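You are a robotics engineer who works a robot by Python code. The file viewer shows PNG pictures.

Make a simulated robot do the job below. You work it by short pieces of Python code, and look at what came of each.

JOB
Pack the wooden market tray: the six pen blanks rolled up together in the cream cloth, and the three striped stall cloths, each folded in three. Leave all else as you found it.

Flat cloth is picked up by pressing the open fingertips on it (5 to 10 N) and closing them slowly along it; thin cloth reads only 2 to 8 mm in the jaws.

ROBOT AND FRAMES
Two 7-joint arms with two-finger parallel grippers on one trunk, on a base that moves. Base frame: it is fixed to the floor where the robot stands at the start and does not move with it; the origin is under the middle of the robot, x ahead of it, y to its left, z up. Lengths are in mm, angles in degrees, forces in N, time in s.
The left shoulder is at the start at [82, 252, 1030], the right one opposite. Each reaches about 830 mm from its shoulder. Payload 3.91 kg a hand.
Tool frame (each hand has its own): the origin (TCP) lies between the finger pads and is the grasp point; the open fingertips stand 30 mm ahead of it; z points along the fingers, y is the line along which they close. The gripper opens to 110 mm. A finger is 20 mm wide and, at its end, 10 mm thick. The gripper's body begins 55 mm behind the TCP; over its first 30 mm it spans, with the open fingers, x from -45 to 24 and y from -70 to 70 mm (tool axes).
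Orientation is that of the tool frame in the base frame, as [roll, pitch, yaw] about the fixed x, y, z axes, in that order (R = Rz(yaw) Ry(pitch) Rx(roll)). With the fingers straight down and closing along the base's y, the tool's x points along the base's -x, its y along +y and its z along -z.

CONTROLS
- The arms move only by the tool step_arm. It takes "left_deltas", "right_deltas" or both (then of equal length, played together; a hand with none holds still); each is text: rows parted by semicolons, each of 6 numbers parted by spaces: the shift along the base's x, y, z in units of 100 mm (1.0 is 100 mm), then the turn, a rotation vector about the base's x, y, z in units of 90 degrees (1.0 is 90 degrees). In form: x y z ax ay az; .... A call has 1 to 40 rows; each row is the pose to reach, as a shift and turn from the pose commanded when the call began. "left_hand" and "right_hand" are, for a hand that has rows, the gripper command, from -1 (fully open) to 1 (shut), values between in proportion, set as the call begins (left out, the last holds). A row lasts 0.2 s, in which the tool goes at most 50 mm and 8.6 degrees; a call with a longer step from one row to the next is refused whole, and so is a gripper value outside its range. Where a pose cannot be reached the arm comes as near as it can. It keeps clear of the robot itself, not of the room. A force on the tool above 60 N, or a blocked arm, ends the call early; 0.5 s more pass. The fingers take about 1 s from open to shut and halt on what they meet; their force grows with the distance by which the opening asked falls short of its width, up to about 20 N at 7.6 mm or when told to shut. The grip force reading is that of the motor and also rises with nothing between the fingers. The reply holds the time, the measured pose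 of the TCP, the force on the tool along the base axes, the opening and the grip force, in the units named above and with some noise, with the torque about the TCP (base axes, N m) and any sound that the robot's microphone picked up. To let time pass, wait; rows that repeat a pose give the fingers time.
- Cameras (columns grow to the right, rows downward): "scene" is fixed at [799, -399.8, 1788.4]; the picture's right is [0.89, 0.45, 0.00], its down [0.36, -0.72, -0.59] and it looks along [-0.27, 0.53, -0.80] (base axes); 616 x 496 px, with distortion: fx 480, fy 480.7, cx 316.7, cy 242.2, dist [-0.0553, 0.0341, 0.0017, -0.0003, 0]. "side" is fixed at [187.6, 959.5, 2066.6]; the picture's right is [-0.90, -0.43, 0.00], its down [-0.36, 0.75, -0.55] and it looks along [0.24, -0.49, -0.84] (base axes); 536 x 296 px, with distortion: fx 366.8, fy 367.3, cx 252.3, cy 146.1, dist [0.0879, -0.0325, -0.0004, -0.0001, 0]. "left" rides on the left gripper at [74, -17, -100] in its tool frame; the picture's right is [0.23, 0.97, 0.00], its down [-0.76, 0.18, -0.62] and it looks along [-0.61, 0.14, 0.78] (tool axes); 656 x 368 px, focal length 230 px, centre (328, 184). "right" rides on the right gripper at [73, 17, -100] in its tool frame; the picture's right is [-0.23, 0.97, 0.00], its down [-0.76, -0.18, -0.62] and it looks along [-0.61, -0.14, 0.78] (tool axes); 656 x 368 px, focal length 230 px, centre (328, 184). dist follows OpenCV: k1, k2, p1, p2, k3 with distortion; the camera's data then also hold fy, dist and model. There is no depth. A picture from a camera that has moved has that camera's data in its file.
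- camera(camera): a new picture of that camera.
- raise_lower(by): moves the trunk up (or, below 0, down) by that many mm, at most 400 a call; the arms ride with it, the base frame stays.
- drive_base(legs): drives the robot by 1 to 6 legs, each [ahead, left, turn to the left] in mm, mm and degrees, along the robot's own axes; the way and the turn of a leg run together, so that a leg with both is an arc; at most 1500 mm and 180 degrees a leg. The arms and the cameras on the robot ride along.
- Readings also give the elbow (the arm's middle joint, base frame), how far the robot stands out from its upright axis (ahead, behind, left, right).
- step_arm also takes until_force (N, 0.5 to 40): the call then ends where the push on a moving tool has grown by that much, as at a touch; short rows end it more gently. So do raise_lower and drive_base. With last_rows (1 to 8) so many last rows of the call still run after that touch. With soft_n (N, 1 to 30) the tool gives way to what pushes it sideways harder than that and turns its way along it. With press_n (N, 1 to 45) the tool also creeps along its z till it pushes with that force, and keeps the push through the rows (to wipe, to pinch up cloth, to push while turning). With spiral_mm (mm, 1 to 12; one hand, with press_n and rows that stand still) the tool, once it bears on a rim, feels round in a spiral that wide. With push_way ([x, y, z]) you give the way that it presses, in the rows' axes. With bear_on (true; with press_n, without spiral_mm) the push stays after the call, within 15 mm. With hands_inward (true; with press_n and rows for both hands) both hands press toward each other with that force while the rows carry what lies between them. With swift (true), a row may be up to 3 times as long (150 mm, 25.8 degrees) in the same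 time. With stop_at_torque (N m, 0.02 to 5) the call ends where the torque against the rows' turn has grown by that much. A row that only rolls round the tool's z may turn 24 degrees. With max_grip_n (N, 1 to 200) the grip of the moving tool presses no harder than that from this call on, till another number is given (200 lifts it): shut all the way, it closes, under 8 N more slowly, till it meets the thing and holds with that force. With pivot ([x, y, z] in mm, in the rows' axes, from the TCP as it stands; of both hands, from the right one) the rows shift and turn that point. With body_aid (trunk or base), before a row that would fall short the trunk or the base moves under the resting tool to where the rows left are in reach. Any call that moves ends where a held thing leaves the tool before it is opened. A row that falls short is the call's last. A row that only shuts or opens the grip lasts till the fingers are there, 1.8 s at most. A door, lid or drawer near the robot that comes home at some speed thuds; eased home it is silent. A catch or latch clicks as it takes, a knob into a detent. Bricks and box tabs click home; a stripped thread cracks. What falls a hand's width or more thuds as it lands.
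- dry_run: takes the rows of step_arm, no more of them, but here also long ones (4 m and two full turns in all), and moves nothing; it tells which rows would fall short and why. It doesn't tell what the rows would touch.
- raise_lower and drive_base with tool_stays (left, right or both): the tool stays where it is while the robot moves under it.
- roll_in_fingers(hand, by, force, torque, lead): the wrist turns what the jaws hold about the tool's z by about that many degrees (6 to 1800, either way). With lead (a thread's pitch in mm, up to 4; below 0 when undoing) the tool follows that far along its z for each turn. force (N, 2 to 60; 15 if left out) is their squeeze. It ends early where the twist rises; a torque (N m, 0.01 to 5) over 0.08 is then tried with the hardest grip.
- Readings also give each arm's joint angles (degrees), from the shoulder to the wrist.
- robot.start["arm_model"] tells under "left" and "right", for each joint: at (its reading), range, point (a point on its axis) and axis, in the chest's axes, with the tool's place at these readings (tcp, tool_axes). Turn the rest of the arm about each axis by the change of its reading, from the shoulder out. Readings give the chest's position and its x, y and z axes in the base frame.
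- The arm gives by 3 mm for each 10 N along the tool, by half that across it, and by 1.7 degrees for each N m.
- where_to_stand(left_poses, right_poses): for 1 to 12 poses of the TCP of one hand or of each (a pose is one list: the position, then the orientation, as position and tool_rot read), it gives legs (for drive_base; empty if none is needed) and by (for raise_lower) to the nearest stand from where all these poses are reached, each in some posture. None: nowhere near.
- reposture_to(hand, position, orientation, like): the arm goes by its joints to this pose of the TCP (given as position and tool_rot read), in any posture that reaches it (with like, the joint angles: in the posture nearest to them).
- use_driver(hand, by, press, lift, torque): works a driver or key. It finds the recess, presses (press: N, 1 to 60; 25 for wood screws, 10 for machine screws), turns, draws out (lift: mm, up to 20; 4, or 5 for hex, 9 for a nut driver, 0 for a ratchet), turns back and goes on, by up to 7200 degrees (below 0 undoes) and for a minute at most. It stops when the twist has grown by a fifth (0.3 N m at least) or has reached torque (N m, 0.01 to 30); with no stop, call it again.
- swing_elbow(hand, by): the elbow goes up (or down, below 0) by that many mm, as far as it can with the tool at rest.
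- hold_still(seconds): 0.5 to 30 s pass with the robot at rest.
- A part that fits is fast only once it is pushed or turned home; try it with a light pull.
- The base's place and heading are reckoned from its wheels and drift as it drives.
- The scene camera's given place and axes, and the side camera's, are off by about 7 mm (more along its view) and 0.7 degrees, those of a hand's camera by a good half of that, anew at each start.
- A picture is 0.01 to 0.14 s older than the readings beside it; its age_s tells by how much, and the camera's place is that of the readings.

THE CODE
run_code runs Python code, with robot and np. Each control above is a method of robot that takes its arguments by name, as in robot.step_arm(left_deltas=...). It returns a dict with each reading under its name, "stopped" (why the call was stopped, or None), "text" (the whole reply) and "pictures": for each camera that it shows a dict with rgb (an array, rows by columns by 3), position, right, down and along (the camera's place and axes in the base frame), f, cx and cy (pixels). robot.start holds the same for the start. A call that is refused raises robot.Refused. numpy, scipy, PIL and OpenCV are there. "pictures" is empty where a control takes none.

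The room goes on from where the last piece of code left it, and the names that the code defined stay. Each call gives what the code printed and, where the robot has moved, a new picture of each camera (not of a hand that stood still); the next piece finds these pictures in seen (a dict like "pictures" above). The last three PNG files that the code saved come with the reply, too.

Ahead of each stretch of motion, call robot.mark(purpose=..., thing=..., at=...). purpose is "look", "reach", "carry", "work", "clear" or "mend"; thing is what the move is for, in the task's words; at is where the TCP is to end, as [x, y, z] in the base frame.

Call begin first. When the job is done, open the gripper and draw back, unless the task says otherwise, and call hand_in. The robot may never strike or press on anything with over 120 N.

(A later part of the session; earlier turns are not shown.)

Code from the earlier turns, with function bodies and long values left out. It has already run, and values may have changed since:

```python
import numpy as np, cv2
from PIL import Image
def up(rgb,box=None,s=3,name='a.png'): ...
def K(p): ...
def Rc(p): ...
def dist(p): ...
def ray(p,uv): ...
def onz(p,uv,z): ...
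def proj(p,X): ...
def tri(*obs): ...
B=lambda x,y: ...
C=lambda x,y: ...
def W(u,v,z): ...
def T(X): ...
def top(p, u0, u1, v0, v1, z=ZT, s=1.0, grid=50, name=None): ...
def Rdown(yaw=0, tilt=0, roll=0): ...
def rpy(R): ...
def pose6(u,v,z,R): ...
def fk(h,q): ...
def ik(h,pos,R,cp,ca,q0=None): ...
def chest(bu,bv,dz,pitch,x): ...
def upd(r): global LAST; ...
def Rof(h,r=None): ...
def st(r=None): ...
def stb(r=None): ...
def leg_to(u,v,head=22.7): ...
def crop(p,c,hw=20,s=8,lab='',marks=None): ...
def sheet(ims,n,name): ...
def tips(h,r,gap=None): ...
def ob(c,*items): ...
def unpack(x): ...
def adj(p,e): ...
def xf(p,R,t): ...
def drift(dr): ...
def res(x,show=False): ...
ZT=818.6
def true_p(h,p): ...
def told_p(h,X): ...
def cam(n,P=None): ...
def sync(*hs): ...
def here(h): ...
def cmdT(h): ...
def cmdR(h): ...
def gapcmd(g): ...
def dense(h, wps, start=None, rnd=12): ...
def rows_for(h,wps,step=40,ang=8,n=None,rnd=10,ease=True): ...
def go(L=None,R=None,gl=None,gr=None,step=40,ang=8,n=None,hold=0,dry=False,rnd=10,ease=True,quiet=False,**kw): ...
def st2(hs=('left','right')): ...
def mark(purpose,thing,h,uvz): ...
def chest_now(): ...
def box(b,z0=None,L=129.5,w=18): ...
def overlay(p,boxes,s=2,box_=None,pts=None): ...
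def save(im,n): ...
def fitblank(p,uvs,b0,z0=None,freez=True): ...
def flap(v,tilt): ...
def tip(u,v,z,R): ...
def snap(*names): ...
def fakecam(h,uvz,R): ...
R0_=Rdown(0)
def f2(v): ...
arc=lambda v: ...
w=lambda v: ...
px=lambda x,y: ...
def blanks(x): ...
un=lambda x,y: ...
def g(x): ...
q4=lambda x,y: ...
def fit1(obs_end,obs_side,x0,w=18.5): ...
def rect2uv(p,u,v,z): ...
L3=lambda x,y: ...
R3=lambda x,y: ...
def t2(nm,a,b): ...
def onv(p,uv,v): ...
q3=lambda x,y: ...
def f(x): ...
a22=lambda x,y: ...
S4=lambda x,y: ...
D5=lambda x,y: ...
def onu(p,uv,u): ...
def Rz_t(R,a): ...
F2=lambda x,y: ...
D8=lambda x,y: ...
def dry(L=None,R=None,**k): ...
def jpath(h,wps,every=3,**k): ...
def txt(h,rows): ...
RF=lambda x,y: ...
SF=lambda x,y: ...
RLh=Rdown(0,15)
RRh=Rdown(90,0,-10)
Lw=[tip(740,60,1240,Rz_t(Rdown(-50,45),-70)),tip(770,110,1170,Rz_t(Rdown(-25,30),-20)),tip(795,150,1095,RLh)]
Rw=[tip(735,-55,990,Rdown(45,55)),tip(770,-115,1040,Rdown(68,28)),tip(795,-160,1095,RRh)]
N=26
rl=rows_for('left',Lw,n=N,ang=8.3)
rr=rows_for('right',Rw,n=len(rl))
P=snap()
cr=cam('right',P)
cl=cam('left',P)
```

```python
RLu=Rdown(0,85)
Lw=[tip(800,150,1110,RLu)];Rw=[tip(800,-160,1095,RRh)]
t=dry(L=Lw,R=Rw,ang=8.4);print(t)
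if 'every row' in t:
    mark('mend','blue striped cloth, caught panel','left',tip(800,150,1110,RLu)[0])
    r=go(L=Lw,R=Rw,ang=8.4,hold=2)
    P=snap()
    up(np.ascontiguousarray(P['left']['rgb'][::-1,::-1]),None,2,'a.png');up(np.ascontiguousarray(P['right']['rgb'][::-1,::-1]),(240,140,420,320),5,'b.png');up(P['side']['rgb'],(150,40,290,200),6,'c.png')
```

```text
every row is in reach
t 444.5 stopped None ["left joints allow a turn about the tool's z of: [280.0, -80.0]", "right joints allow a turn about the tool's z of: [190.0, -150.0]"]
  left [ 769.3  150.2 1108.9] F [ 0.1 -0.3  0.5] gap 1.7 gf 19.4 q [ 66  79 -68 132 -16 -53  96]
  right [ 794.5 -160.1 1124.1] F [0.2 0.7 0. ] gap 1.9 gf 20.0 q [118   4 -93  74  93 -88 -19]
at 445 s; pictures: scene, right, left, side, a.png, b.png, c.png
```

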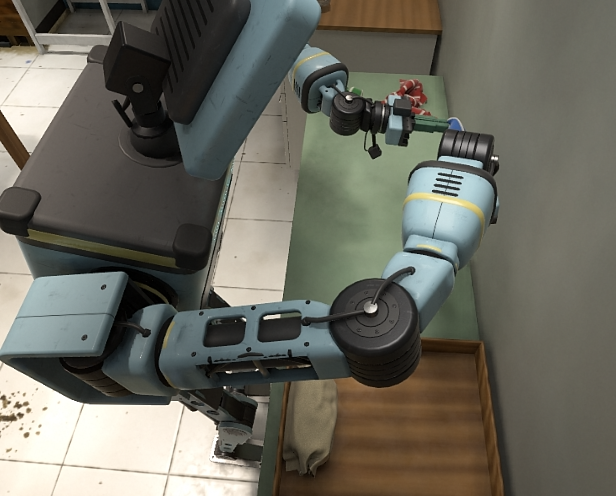

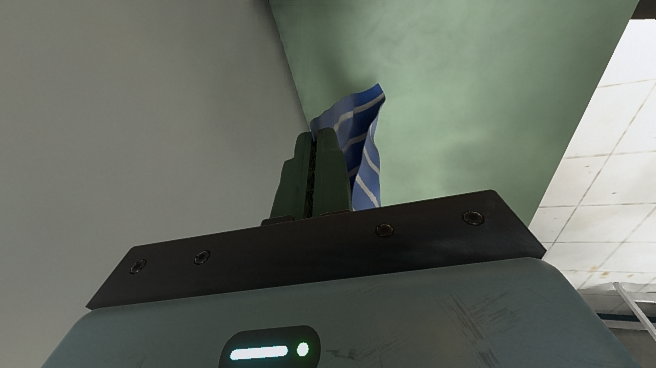

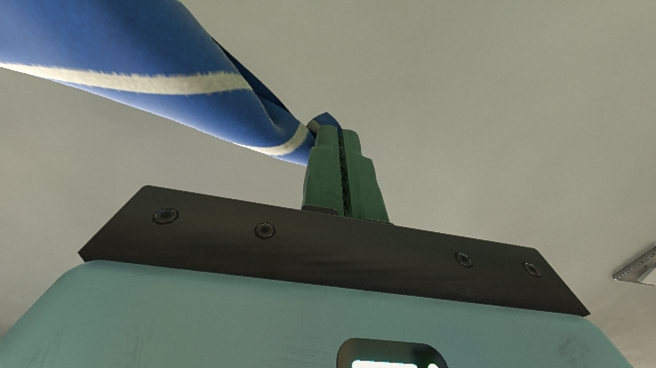

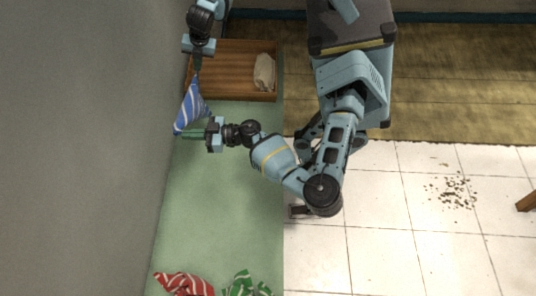

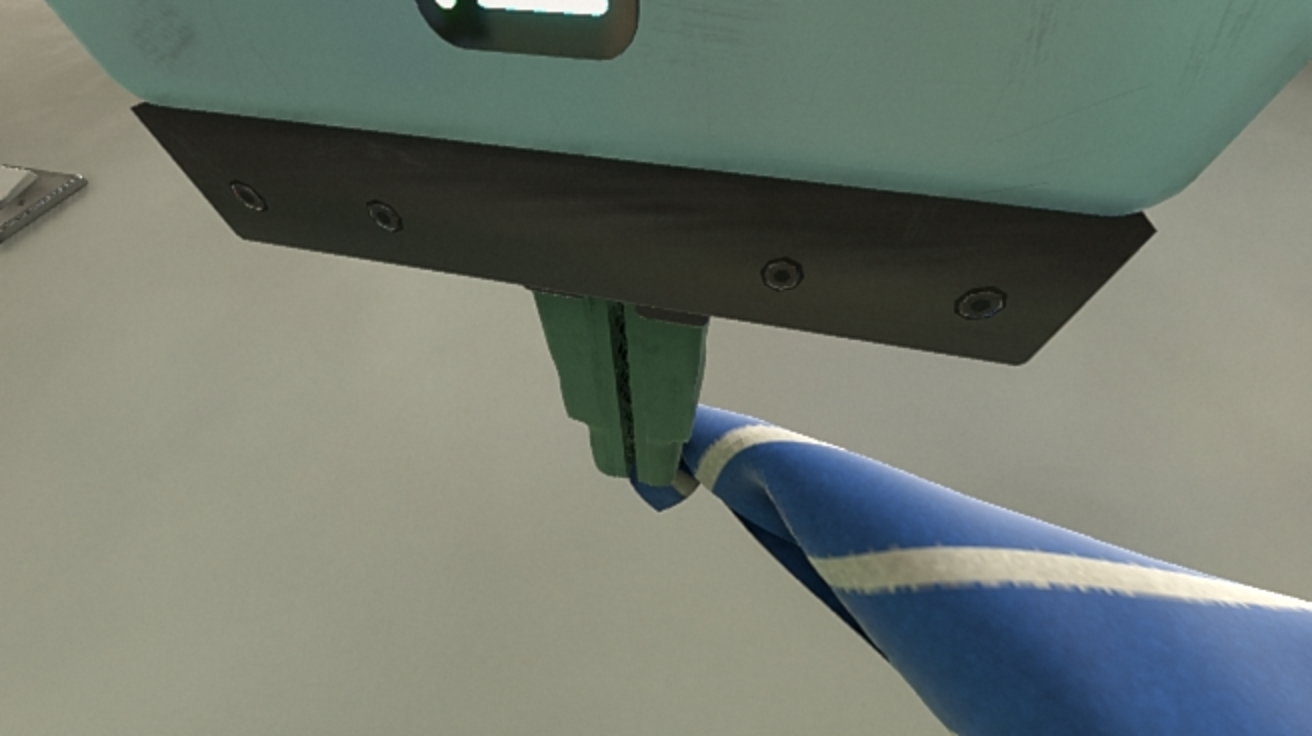

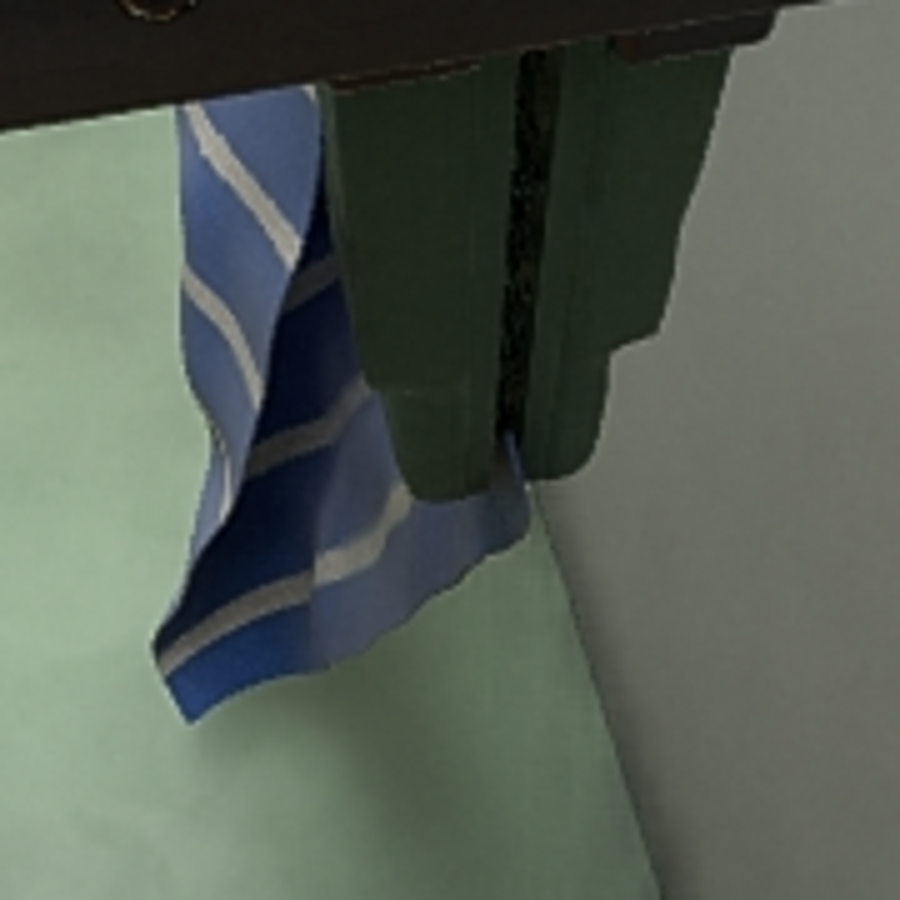

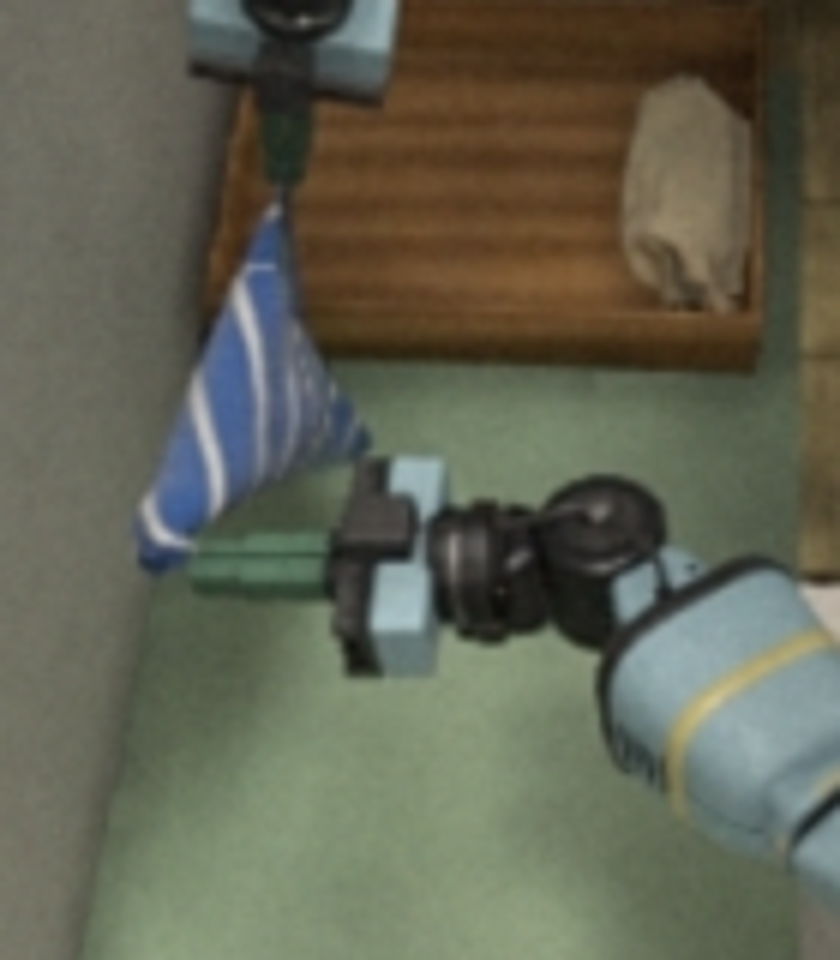

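```python
cr=cam('right',P);cs=cam('side',P)
X,e=tri((cr,(656-(240+190/5),368-(140+722/5))),(cs,(150+368/6,40+445/6)));print('C',T(X).round(),e)
RLa=Rdown(-30,45)
Lw=[tip(815,150,1100,Rdown(-15,62)),tip(825,85,1085,RLa)]
Rw=[tip(650,-90,1088,Rdown(50,0,-4)),tip(555,60,1075,R0_)]
rl=rows_for('left',Lw,n=14);rr=rows_for('right',Rw,n=len(rl))
print(len(rl),len(rr),[round(np.linalg.norm(a[0]+30*a[1][:,2]-b[0]-30*b[1][:,2])) for a,b in zip(rl,rr)])
print(dry(L=Lw,R=Rw,n=14))
Lw2=[tip(822,60,1040,RLa),tip(818,-140,850,RLa)];Rw2=[tip(552,35,1030,R0_),tip(545,-165,830,R0_)]
print(dry(L=Lw+Lw2,R=Rw+Rw2,n=26))
```

```text
C [ 764. -121.  875.] [np.float64(3.161215773515595), np.float64(3.1612157735155555)]
14 14 [307, 298, 292, 289, 290, 293, 288, 279, 269, 263, 261, 264, 271, 276]
right hand would fall short: row 9, 10, 11, 12, 13, 14 (row 9: the arm would meet the robot's body; short by 3.0 mm and 1.0 degrees; no clear posture reaches the last pose from here; it does with the base 0.0 mm ahead and 100.0 to the left; it does with the to
right hand would fall short: row 10, 11, 12, 13, 14, 15, 16, 17, 18 (row 10: the arm would meet the robot's body; short by 6.0 mm and 2.0 degrees; another posture of the arm reaches the last pose; with body_aid the robot looks for a place from which the rows a
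at 445 s; pictures: scene, side
```

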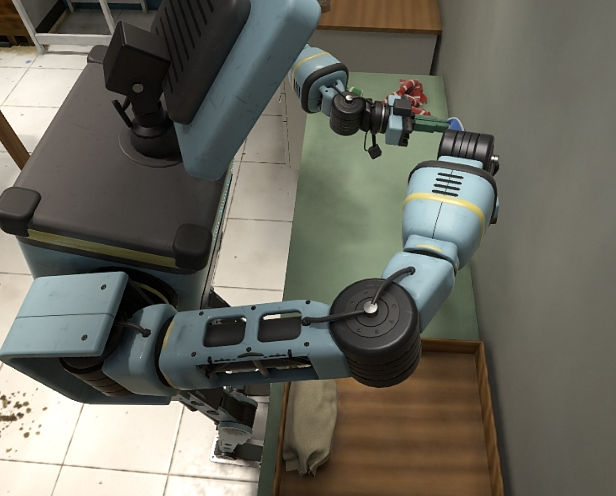

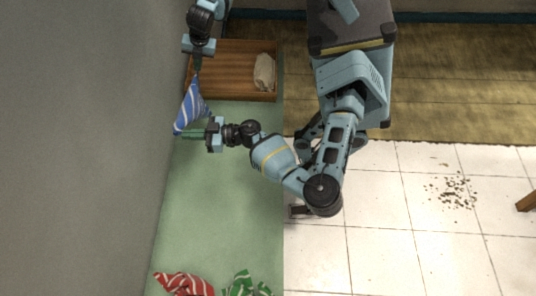

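```python
RLa=Rdown(-70,40);RRa=Rdown(15,0,12)
Lw=[tip(805,180,1100,Rdown(-35,62)),tip(805,195,1085,RLa)]
Rw=[tip(680,-90,1088,Rdown(52,0,0)),tip(590,20,1075,RRa)]
Lw2=[tip(805,175,1040,RLa),tip(812,-15,860,RLa)];Rw2=[tip(588,5,1030,RRa),tip(572,-160,832,Rdown(5,0,0))]
rl=rows_for('left',Lw,n=14);rr=rows_for('right',Rw,n=len(rl))
print(len(rl),len(rr),[round(np.linalg.norm(a[0]+30*a[1][:,2]-b[0]-30*b[1][:,2])) for a,b in zip(rl,rr)])
print(dry(L=Lw,R=Rw,n=14))
print(dry(L=Lw+Lw2,R=Rw+Rw2,n=26))
```

```text
14 14 [309, 305, 302, 300, 299, 300, 300, 294, 289, 285, 282, 281, 281, 282]
every row is in reach
every row is in reach
at 445 s; pictures: scene, side
```

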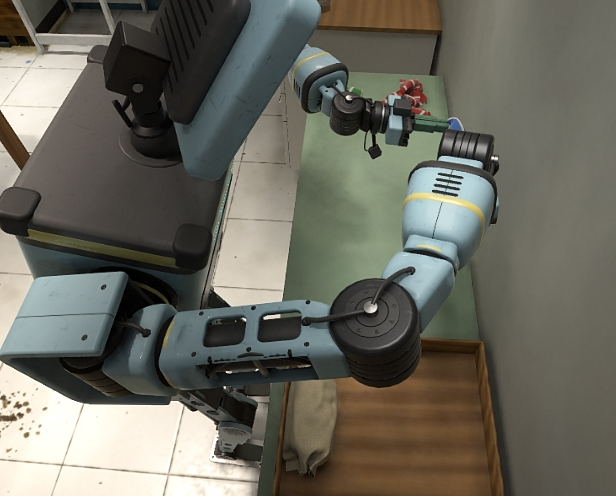

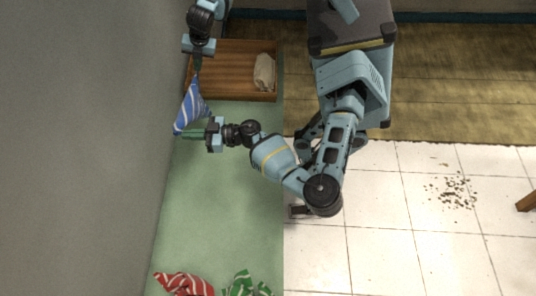

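```python
Rw2=[tip(588,5,1030,RRa),tip(572,-150,832,Rdown(5,0,8))]
mark('mend','blue striped cloth, short edge laid on the table','right',Rw2[-1][0])
r=go(L=Lw,R=Rw,n=14,quiet=True)
r=go(L=Lw2,R=Rw2,step=25)
P=snap()
up(P['right']['rgb'],None,2,'a.png');up(np.ascontiguousarray(P['left']['rgb'][::-1,::-1]),None,2,'b.png')
sheet([top(cam(n,P),460,900,-240,260,z=ZT+5,s=1.5) for n in('scene','side')],2,'c.png')
```

```text
t 451.5 stopped None ["left joints allow a turn about the tool's z of: [120.0, -250.0]", "right joints allow a turn about the tool's z of: [120.0, -280.0]"]
  left [804.3   3.4 879.4] F [ 0.2 -0.3  0.5] gap 1.7 gf 20.7 q [ 76  48 -82  86 100 -43 -46]
  right [ 571.9 -154.5  861.9] F [-0.   0.4  0.6] gap 1.9 gf 20.2 q [ 101    4 -119  109   73  -56  106]
at 452 s; pictures: scene, right, left, side, a.png, b.png, c.png
```

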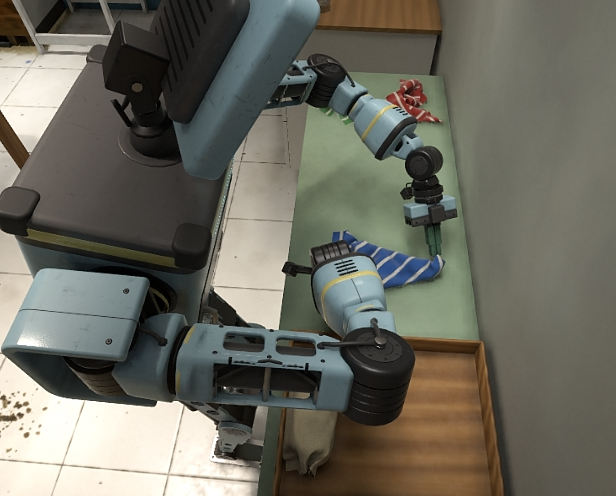

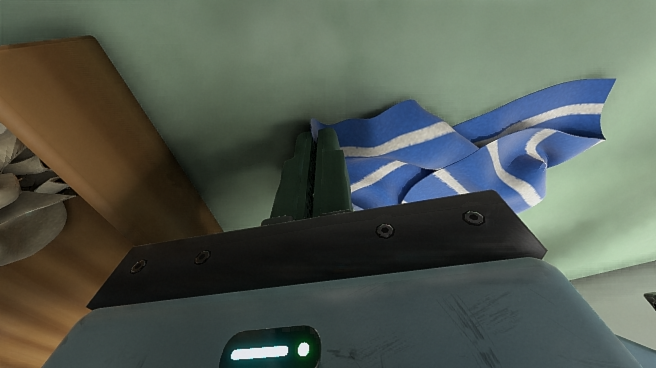

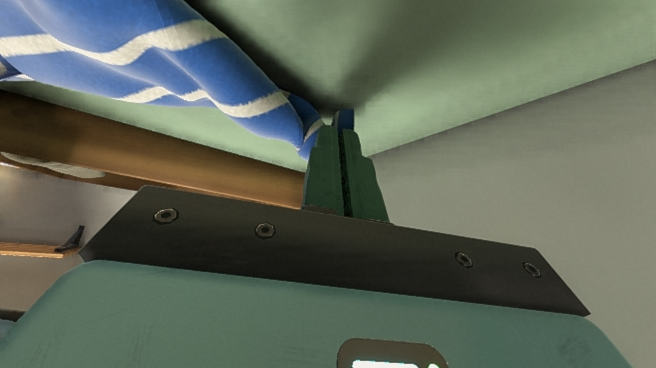

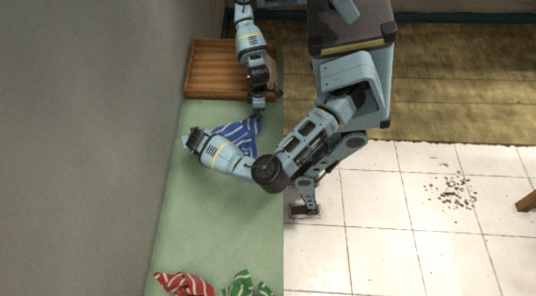

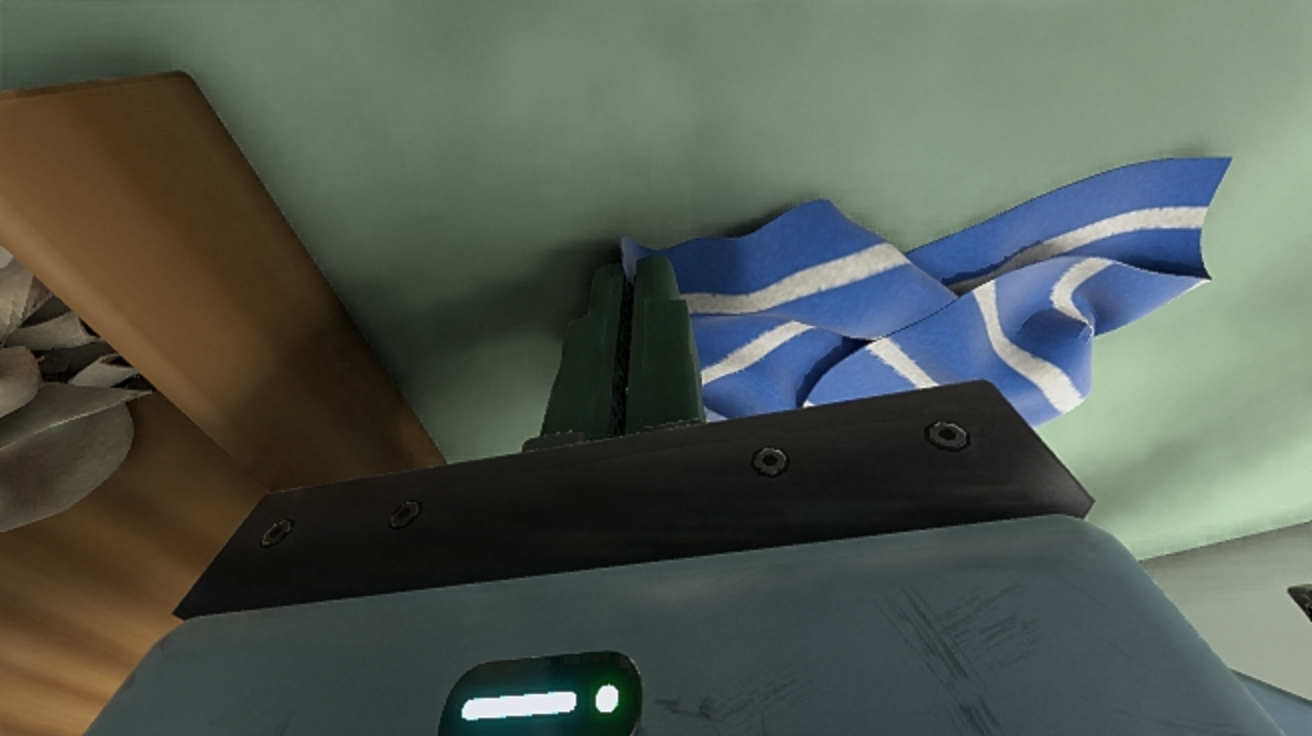

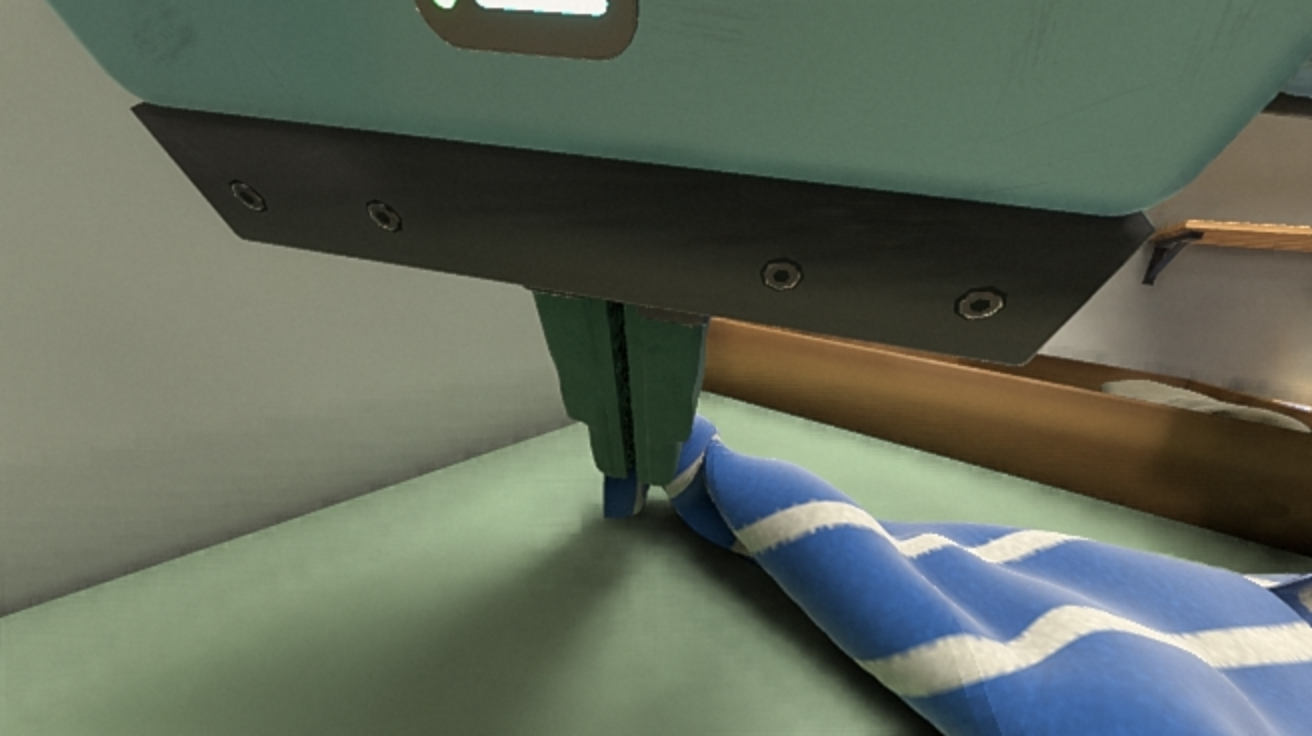

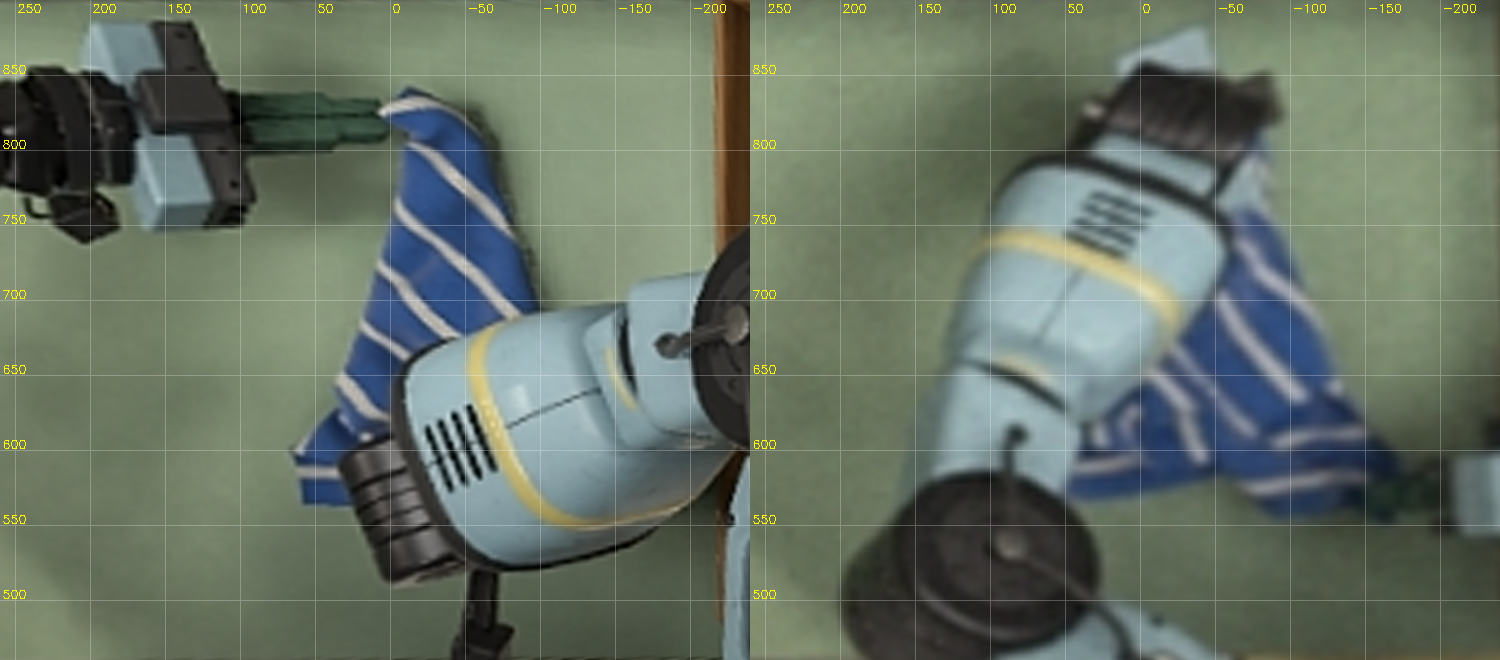

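```python
import inspect
snap('scene','side','left','right')
st()
```

```text
t 451.5 stopped None
  left [799.4   7.7 880.8] rot [179.6  40.  133. ] F [ 0.2 -0.3  0.5] gap 1.7 gf 20.7 q [ 76  48 -82  86 100 -43 -46] elb [ 508.  284. 1112.]
  right [ 563.3 -152.7  857. ] rot [ 1.718e+02 -1.000e-01 -1.525e+02] F [-0.   0.4  0.6] gap 1.9 gf 20.2 q [ 101    4 -119  109   73  -56  106] elb [ 629. -446. 1188.]
at 452 s; pictures: none, as the robot has not moved
```

```python
P=snap()
up(P['scene']['rgb'],None,2,'a.png')
up(P['side']['rgb'],None,2.5,'b.png')
sheet([P['left']['rgb'],P['right']['rgb']],2,'c.png')
```

```text
at 452 s; pictures: a.png, b.png, c.png
```

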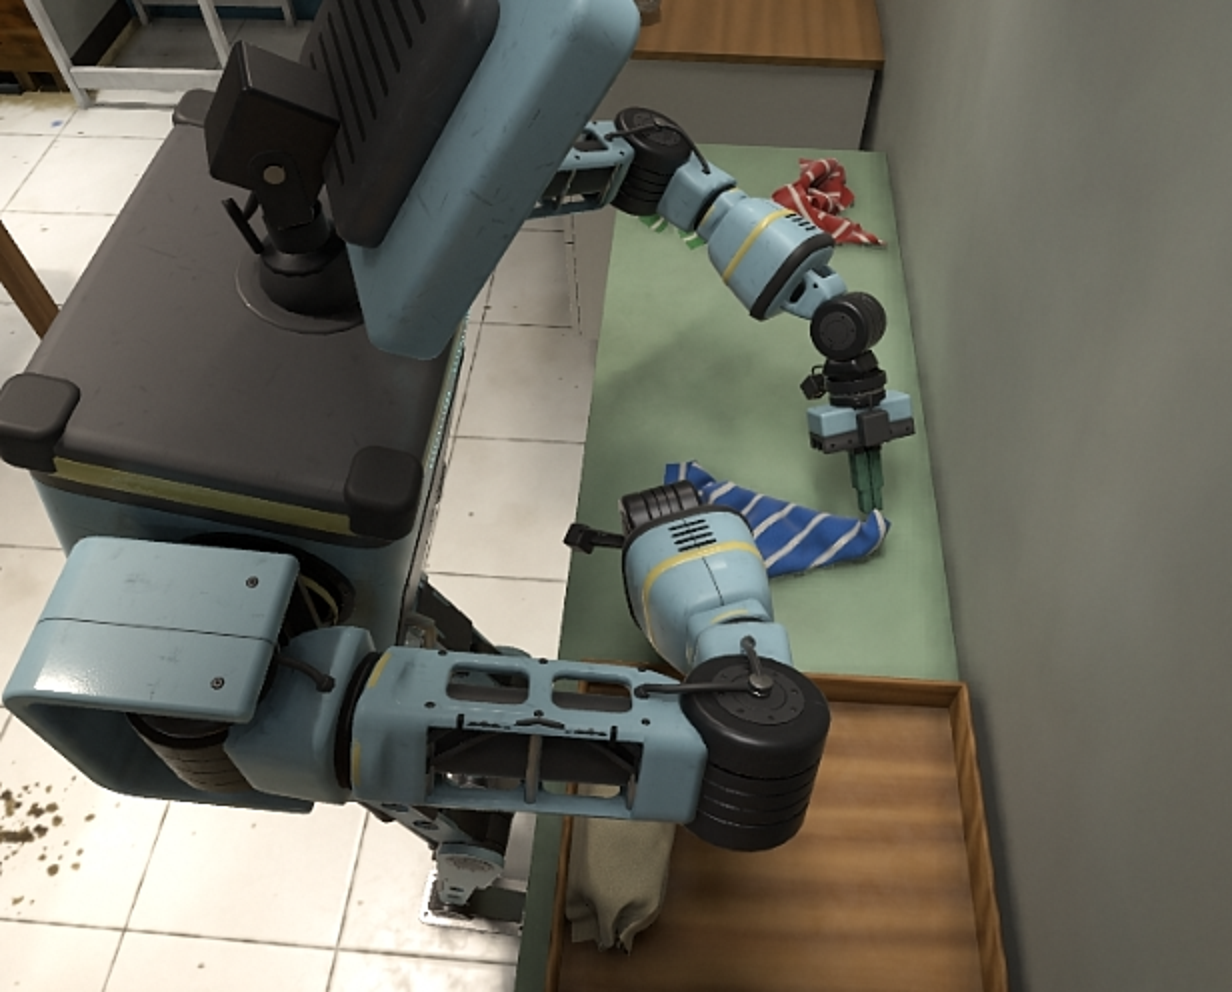

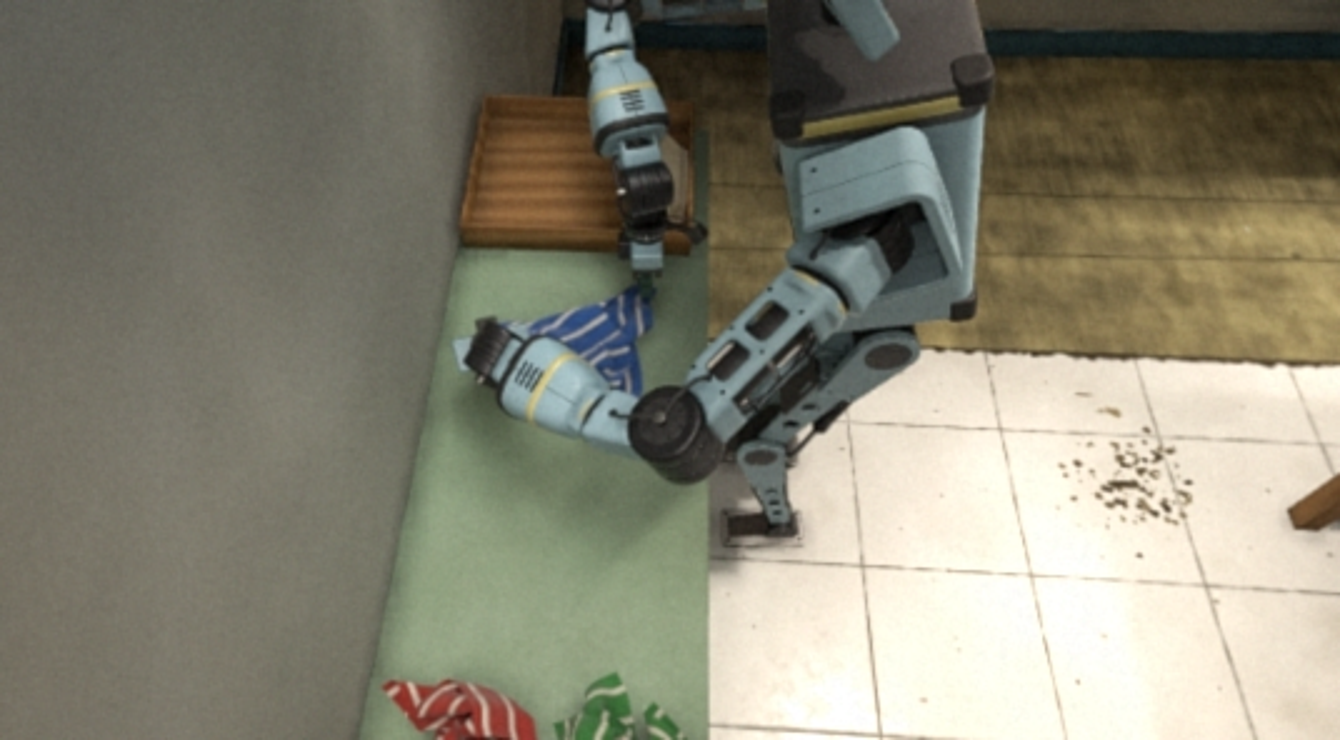

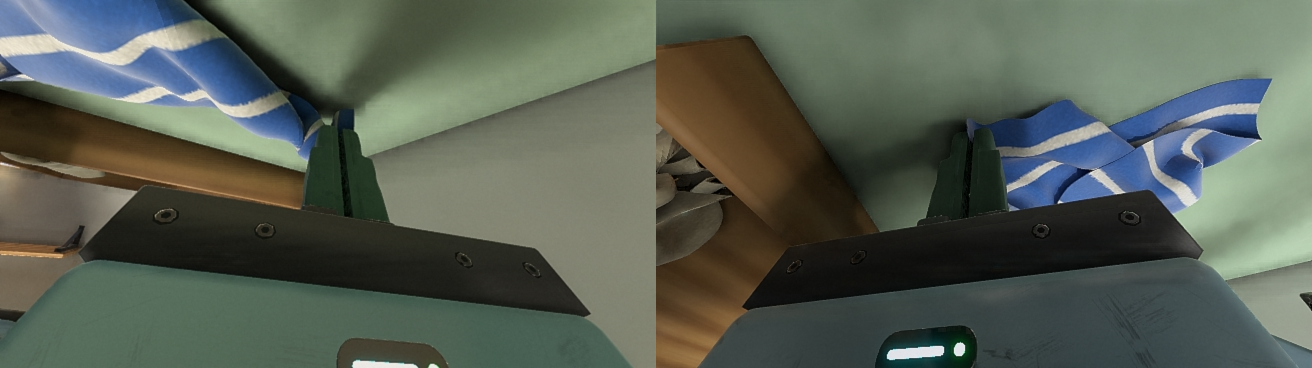

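```python
a=top(cam('right',P),480,760,-220,130,z=ZT+2,s=2.5,grid=25)
b=top(cam('scene',P),480,880,-220,130,z=ZT+2,s=2.5,grid=25)
Image.fromarray(a).save('a.png');Image.fromarray(b).save('b.png')
up(P['right']['rgb'],(280,40,656,240),4,'c.png')
```

```text
at 452 s; pictures: a.png, b.png, c.png
```

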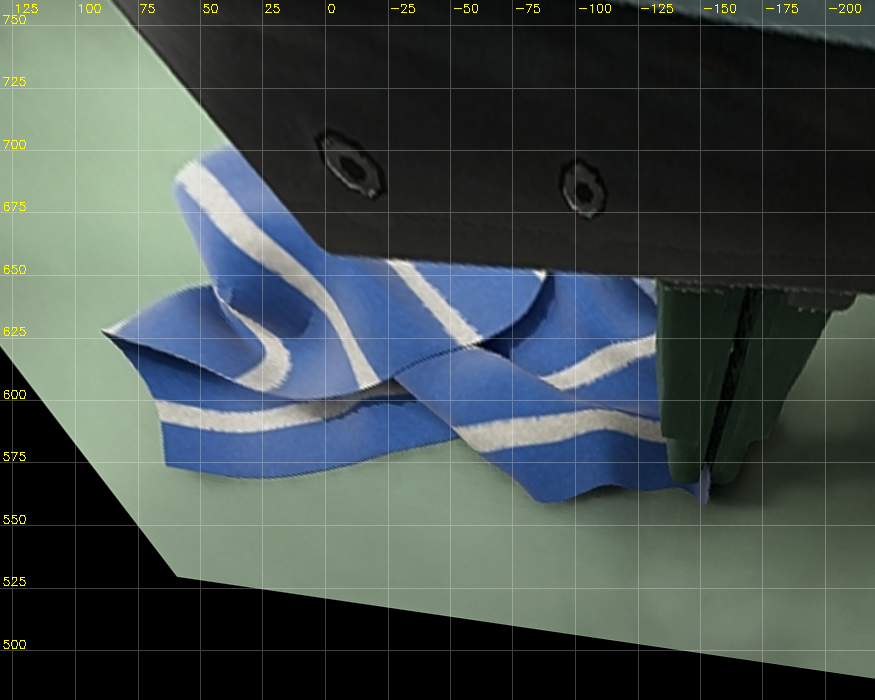

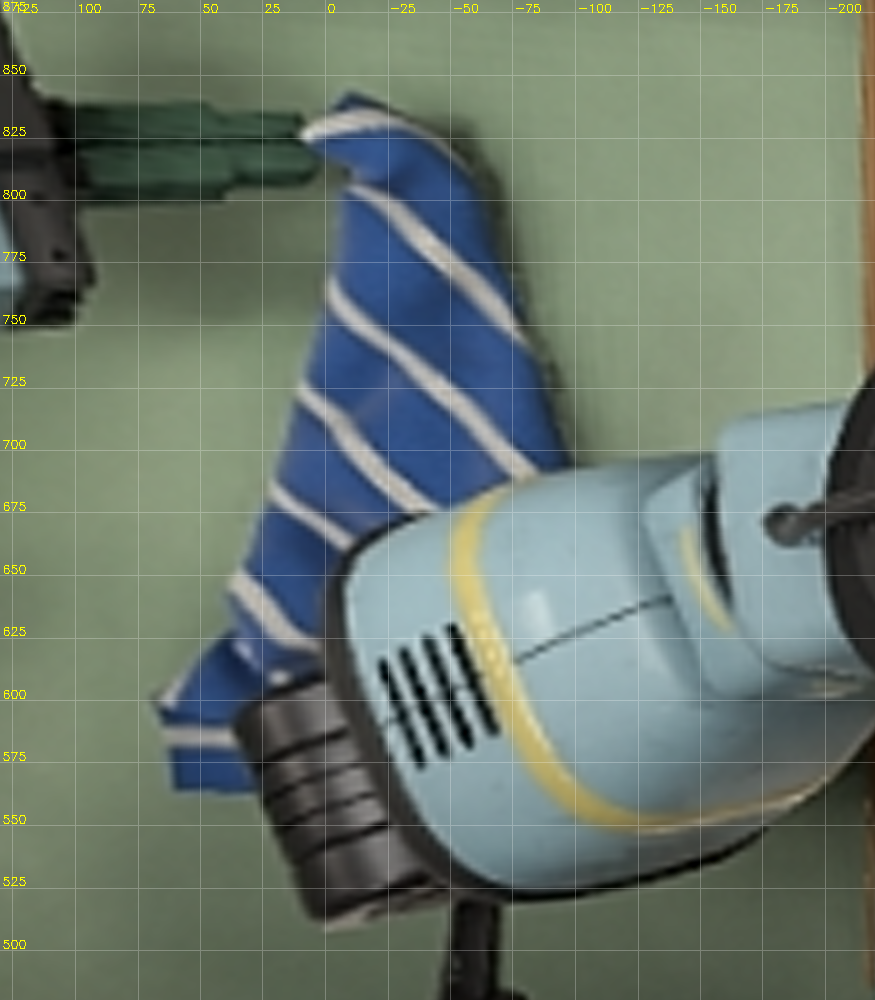

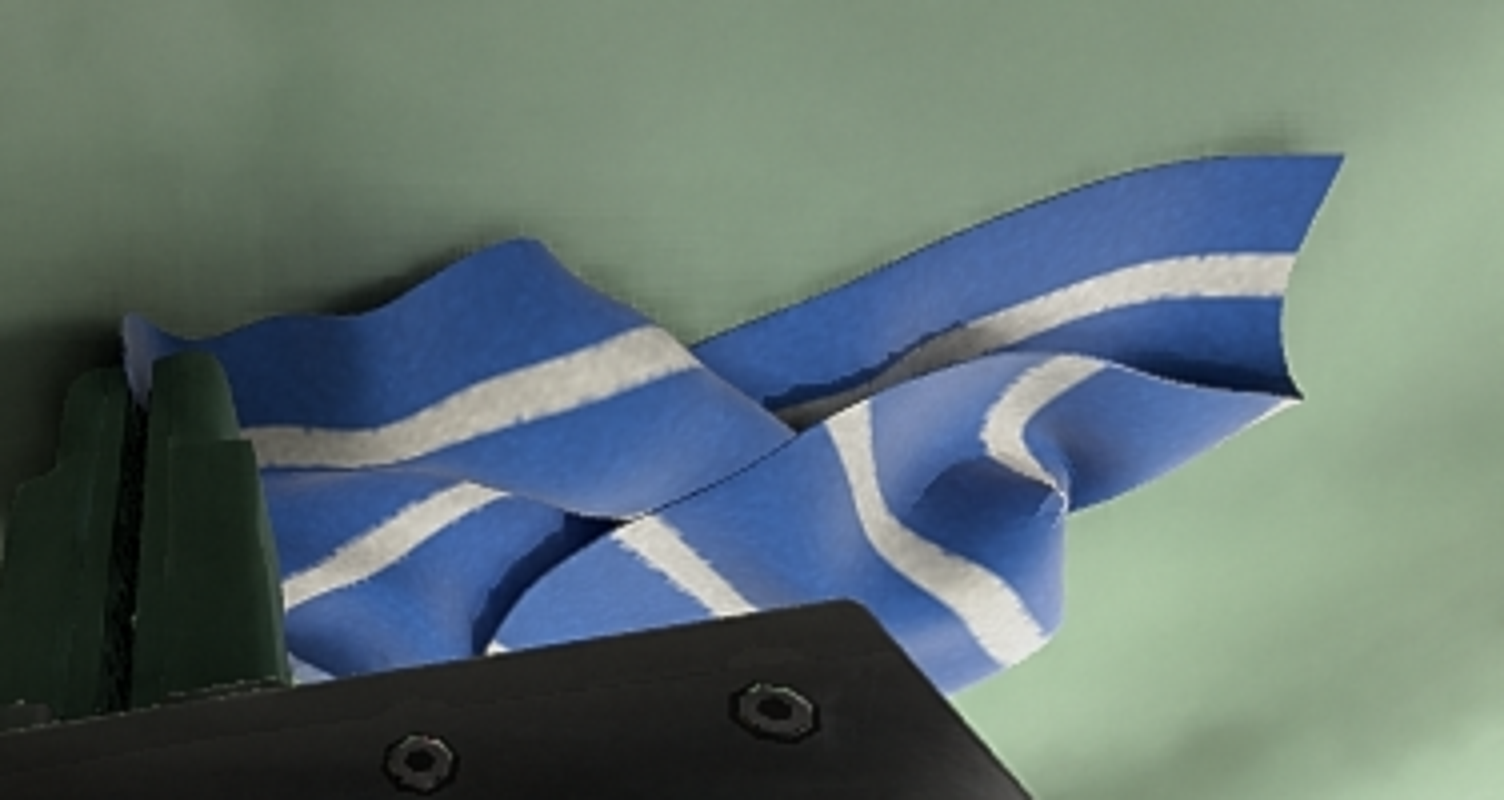

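```python
Ra=cmdR('left');Rb=cmdR('right');R0=Rdown(0,0,0)
L=[tip(812,-15,860,Ra),tip(806,5,895,Ra),tip(690,60,905,Rdown(-30,18)),tip(578,42,865,R0)]
Rr=[tip(572,-150,832,Rb),tip(572,-150,868,Rdown(2,0,4)),tip(574,-140,872,R0)]
print(dry(L=L,R=Rr))
```

```text
every row is in reach
at 452 s; pictures: scene, side
```

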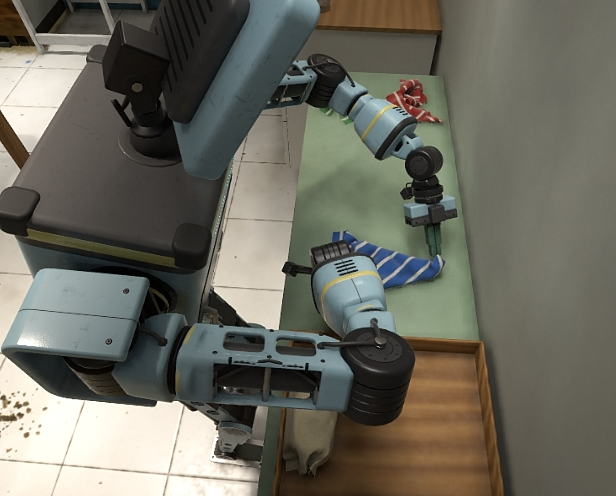

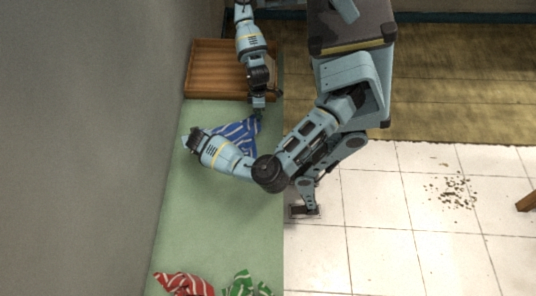

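```python
mark('clear','blue striped stall cloth','left',(812,-15,890))
go(L=[],R=[],gl=26,gr=26,n=2,quiet=True)
mark('reach','blue striped stall cloth','left',(578,42,895))
r=go(L=L[1:],R=Rr[1:])
P=snap()
a=top(cam('right',P),500,680,-220,130,z=ZT+2,s=2.5,grid=25)
b=top(cam('left',P),500,680,-220,130,z=ZT+2,s=2.5,grid=25)
sheet([a,b],1,'a.png')
```

```text
t 455.6 stopped None ["left joints allow a turn about the tool's z of: [250.0, -100.0]", "right joints allow a turn about the tool's z of: [60.0, -280.0]"]
  left [576.7  42.5 891.9] F [ 0.4 -0.1  0.7] gap 25.6 gf 0.0 q [ 79  60 -91 133  64 -82  75]
  right [ 574.3 -139.9  901.7] F [-0.3  0.4  0. ] gap 25.8 gf 0.0 q [ 106   -1 -115  106   83  -66  109]
at 456 s; pictures: scene, right, left, side, a.png
```

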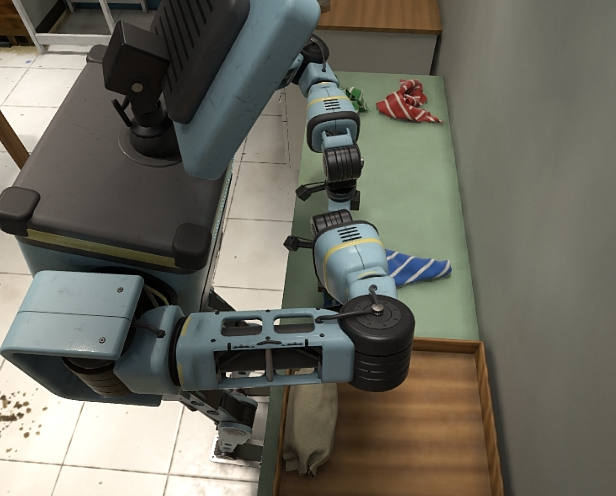

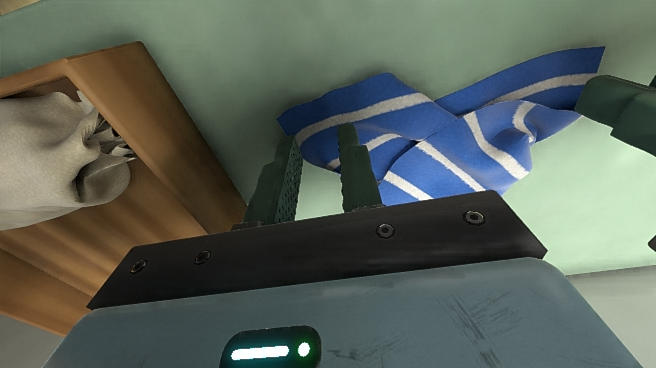

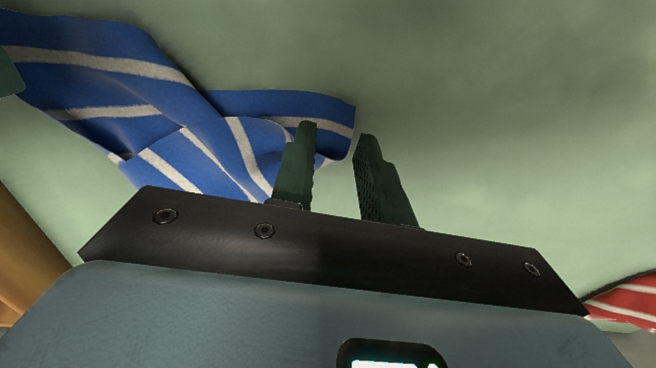

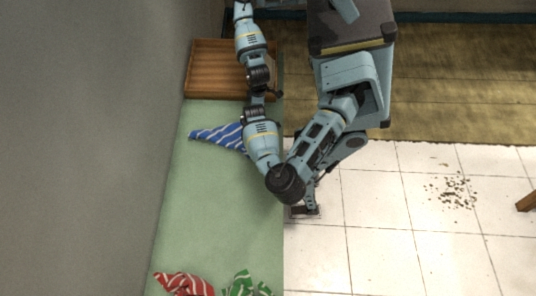

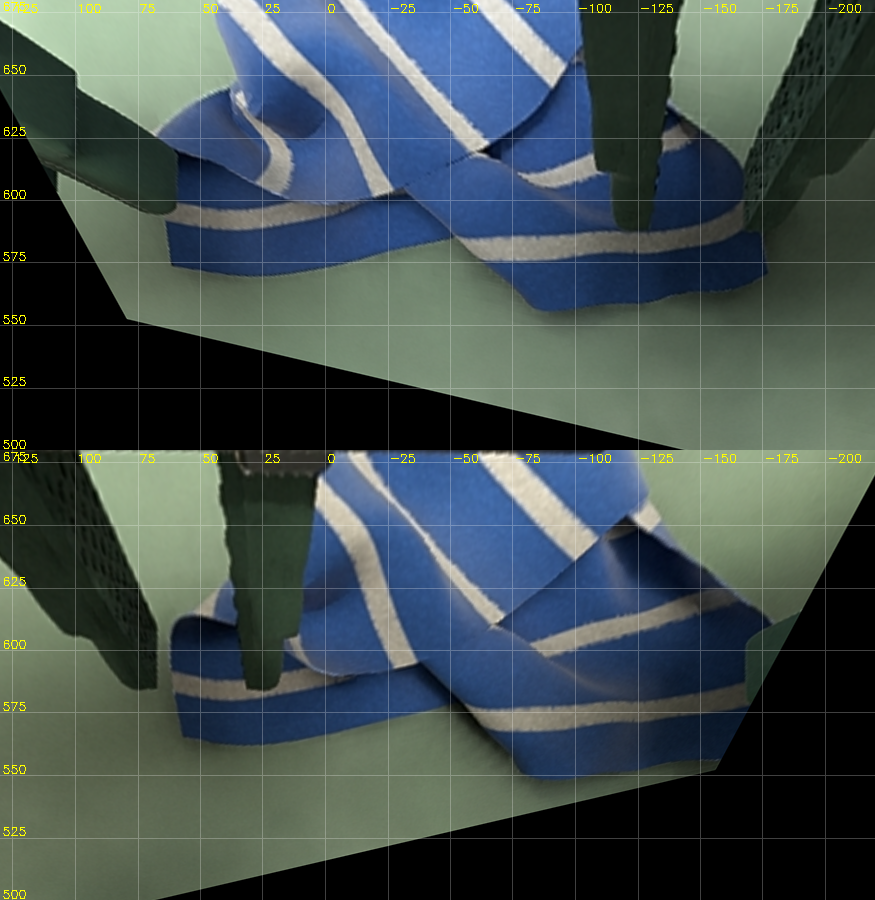

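```python
mark('reach','blue striped stall cloth','left',(572,33,852))
go(L=[tip(571,34,845,R0),tip(571,33,825,R0)],R=[tip(576,-149,848,R0),tip(576,-150,826,R0)],step=25,quiet=True)
go(L=[],R=[],n=3,press_n=6.5)
r=go(L=[],R=[],n=6,gl=0,gr=0,press_n=6.5,max_grip_n=20)
```

```text
t 457.4 stopped None ["left joints allow a turn about the tool's z of: [260.0, -100.0]", "right joints allow a turn about the tool's z of: [100.0, -280.0]"]
  left [570.7  33.5 850.3] F [-0.5  1.7  9.6] gap 25.2 gf 0.0 q [ 74  57 -94 129  58 -79  76]
  right [ 575.4 -150.   853.1] F [-0.1 -0.6  8.9] gap 25.8 gf 0.0 q [ 101   -2 -120  103   78  -62  109]
t 459.5 stopped None ["left joints allow a turn about the tool's z of: [260.0, -100.0]", "right joints allow a turn about the tool's z of: [100.0, -280.0]"]
  left [570.5  32.2 850.2] F [-0.3 -0.7  7.8] gap 0.0 gf 11.7 q [ 74  57 -94 129  57 -79  76]
  right [ 575.6 -150.4  853.1] F [-0.4 -0.6  7.8] gap 0.0 gf 15.8 q [ 101   -2 -120  103   78  -62  109]
at 460 s; pictures: scene, right, left, side
```

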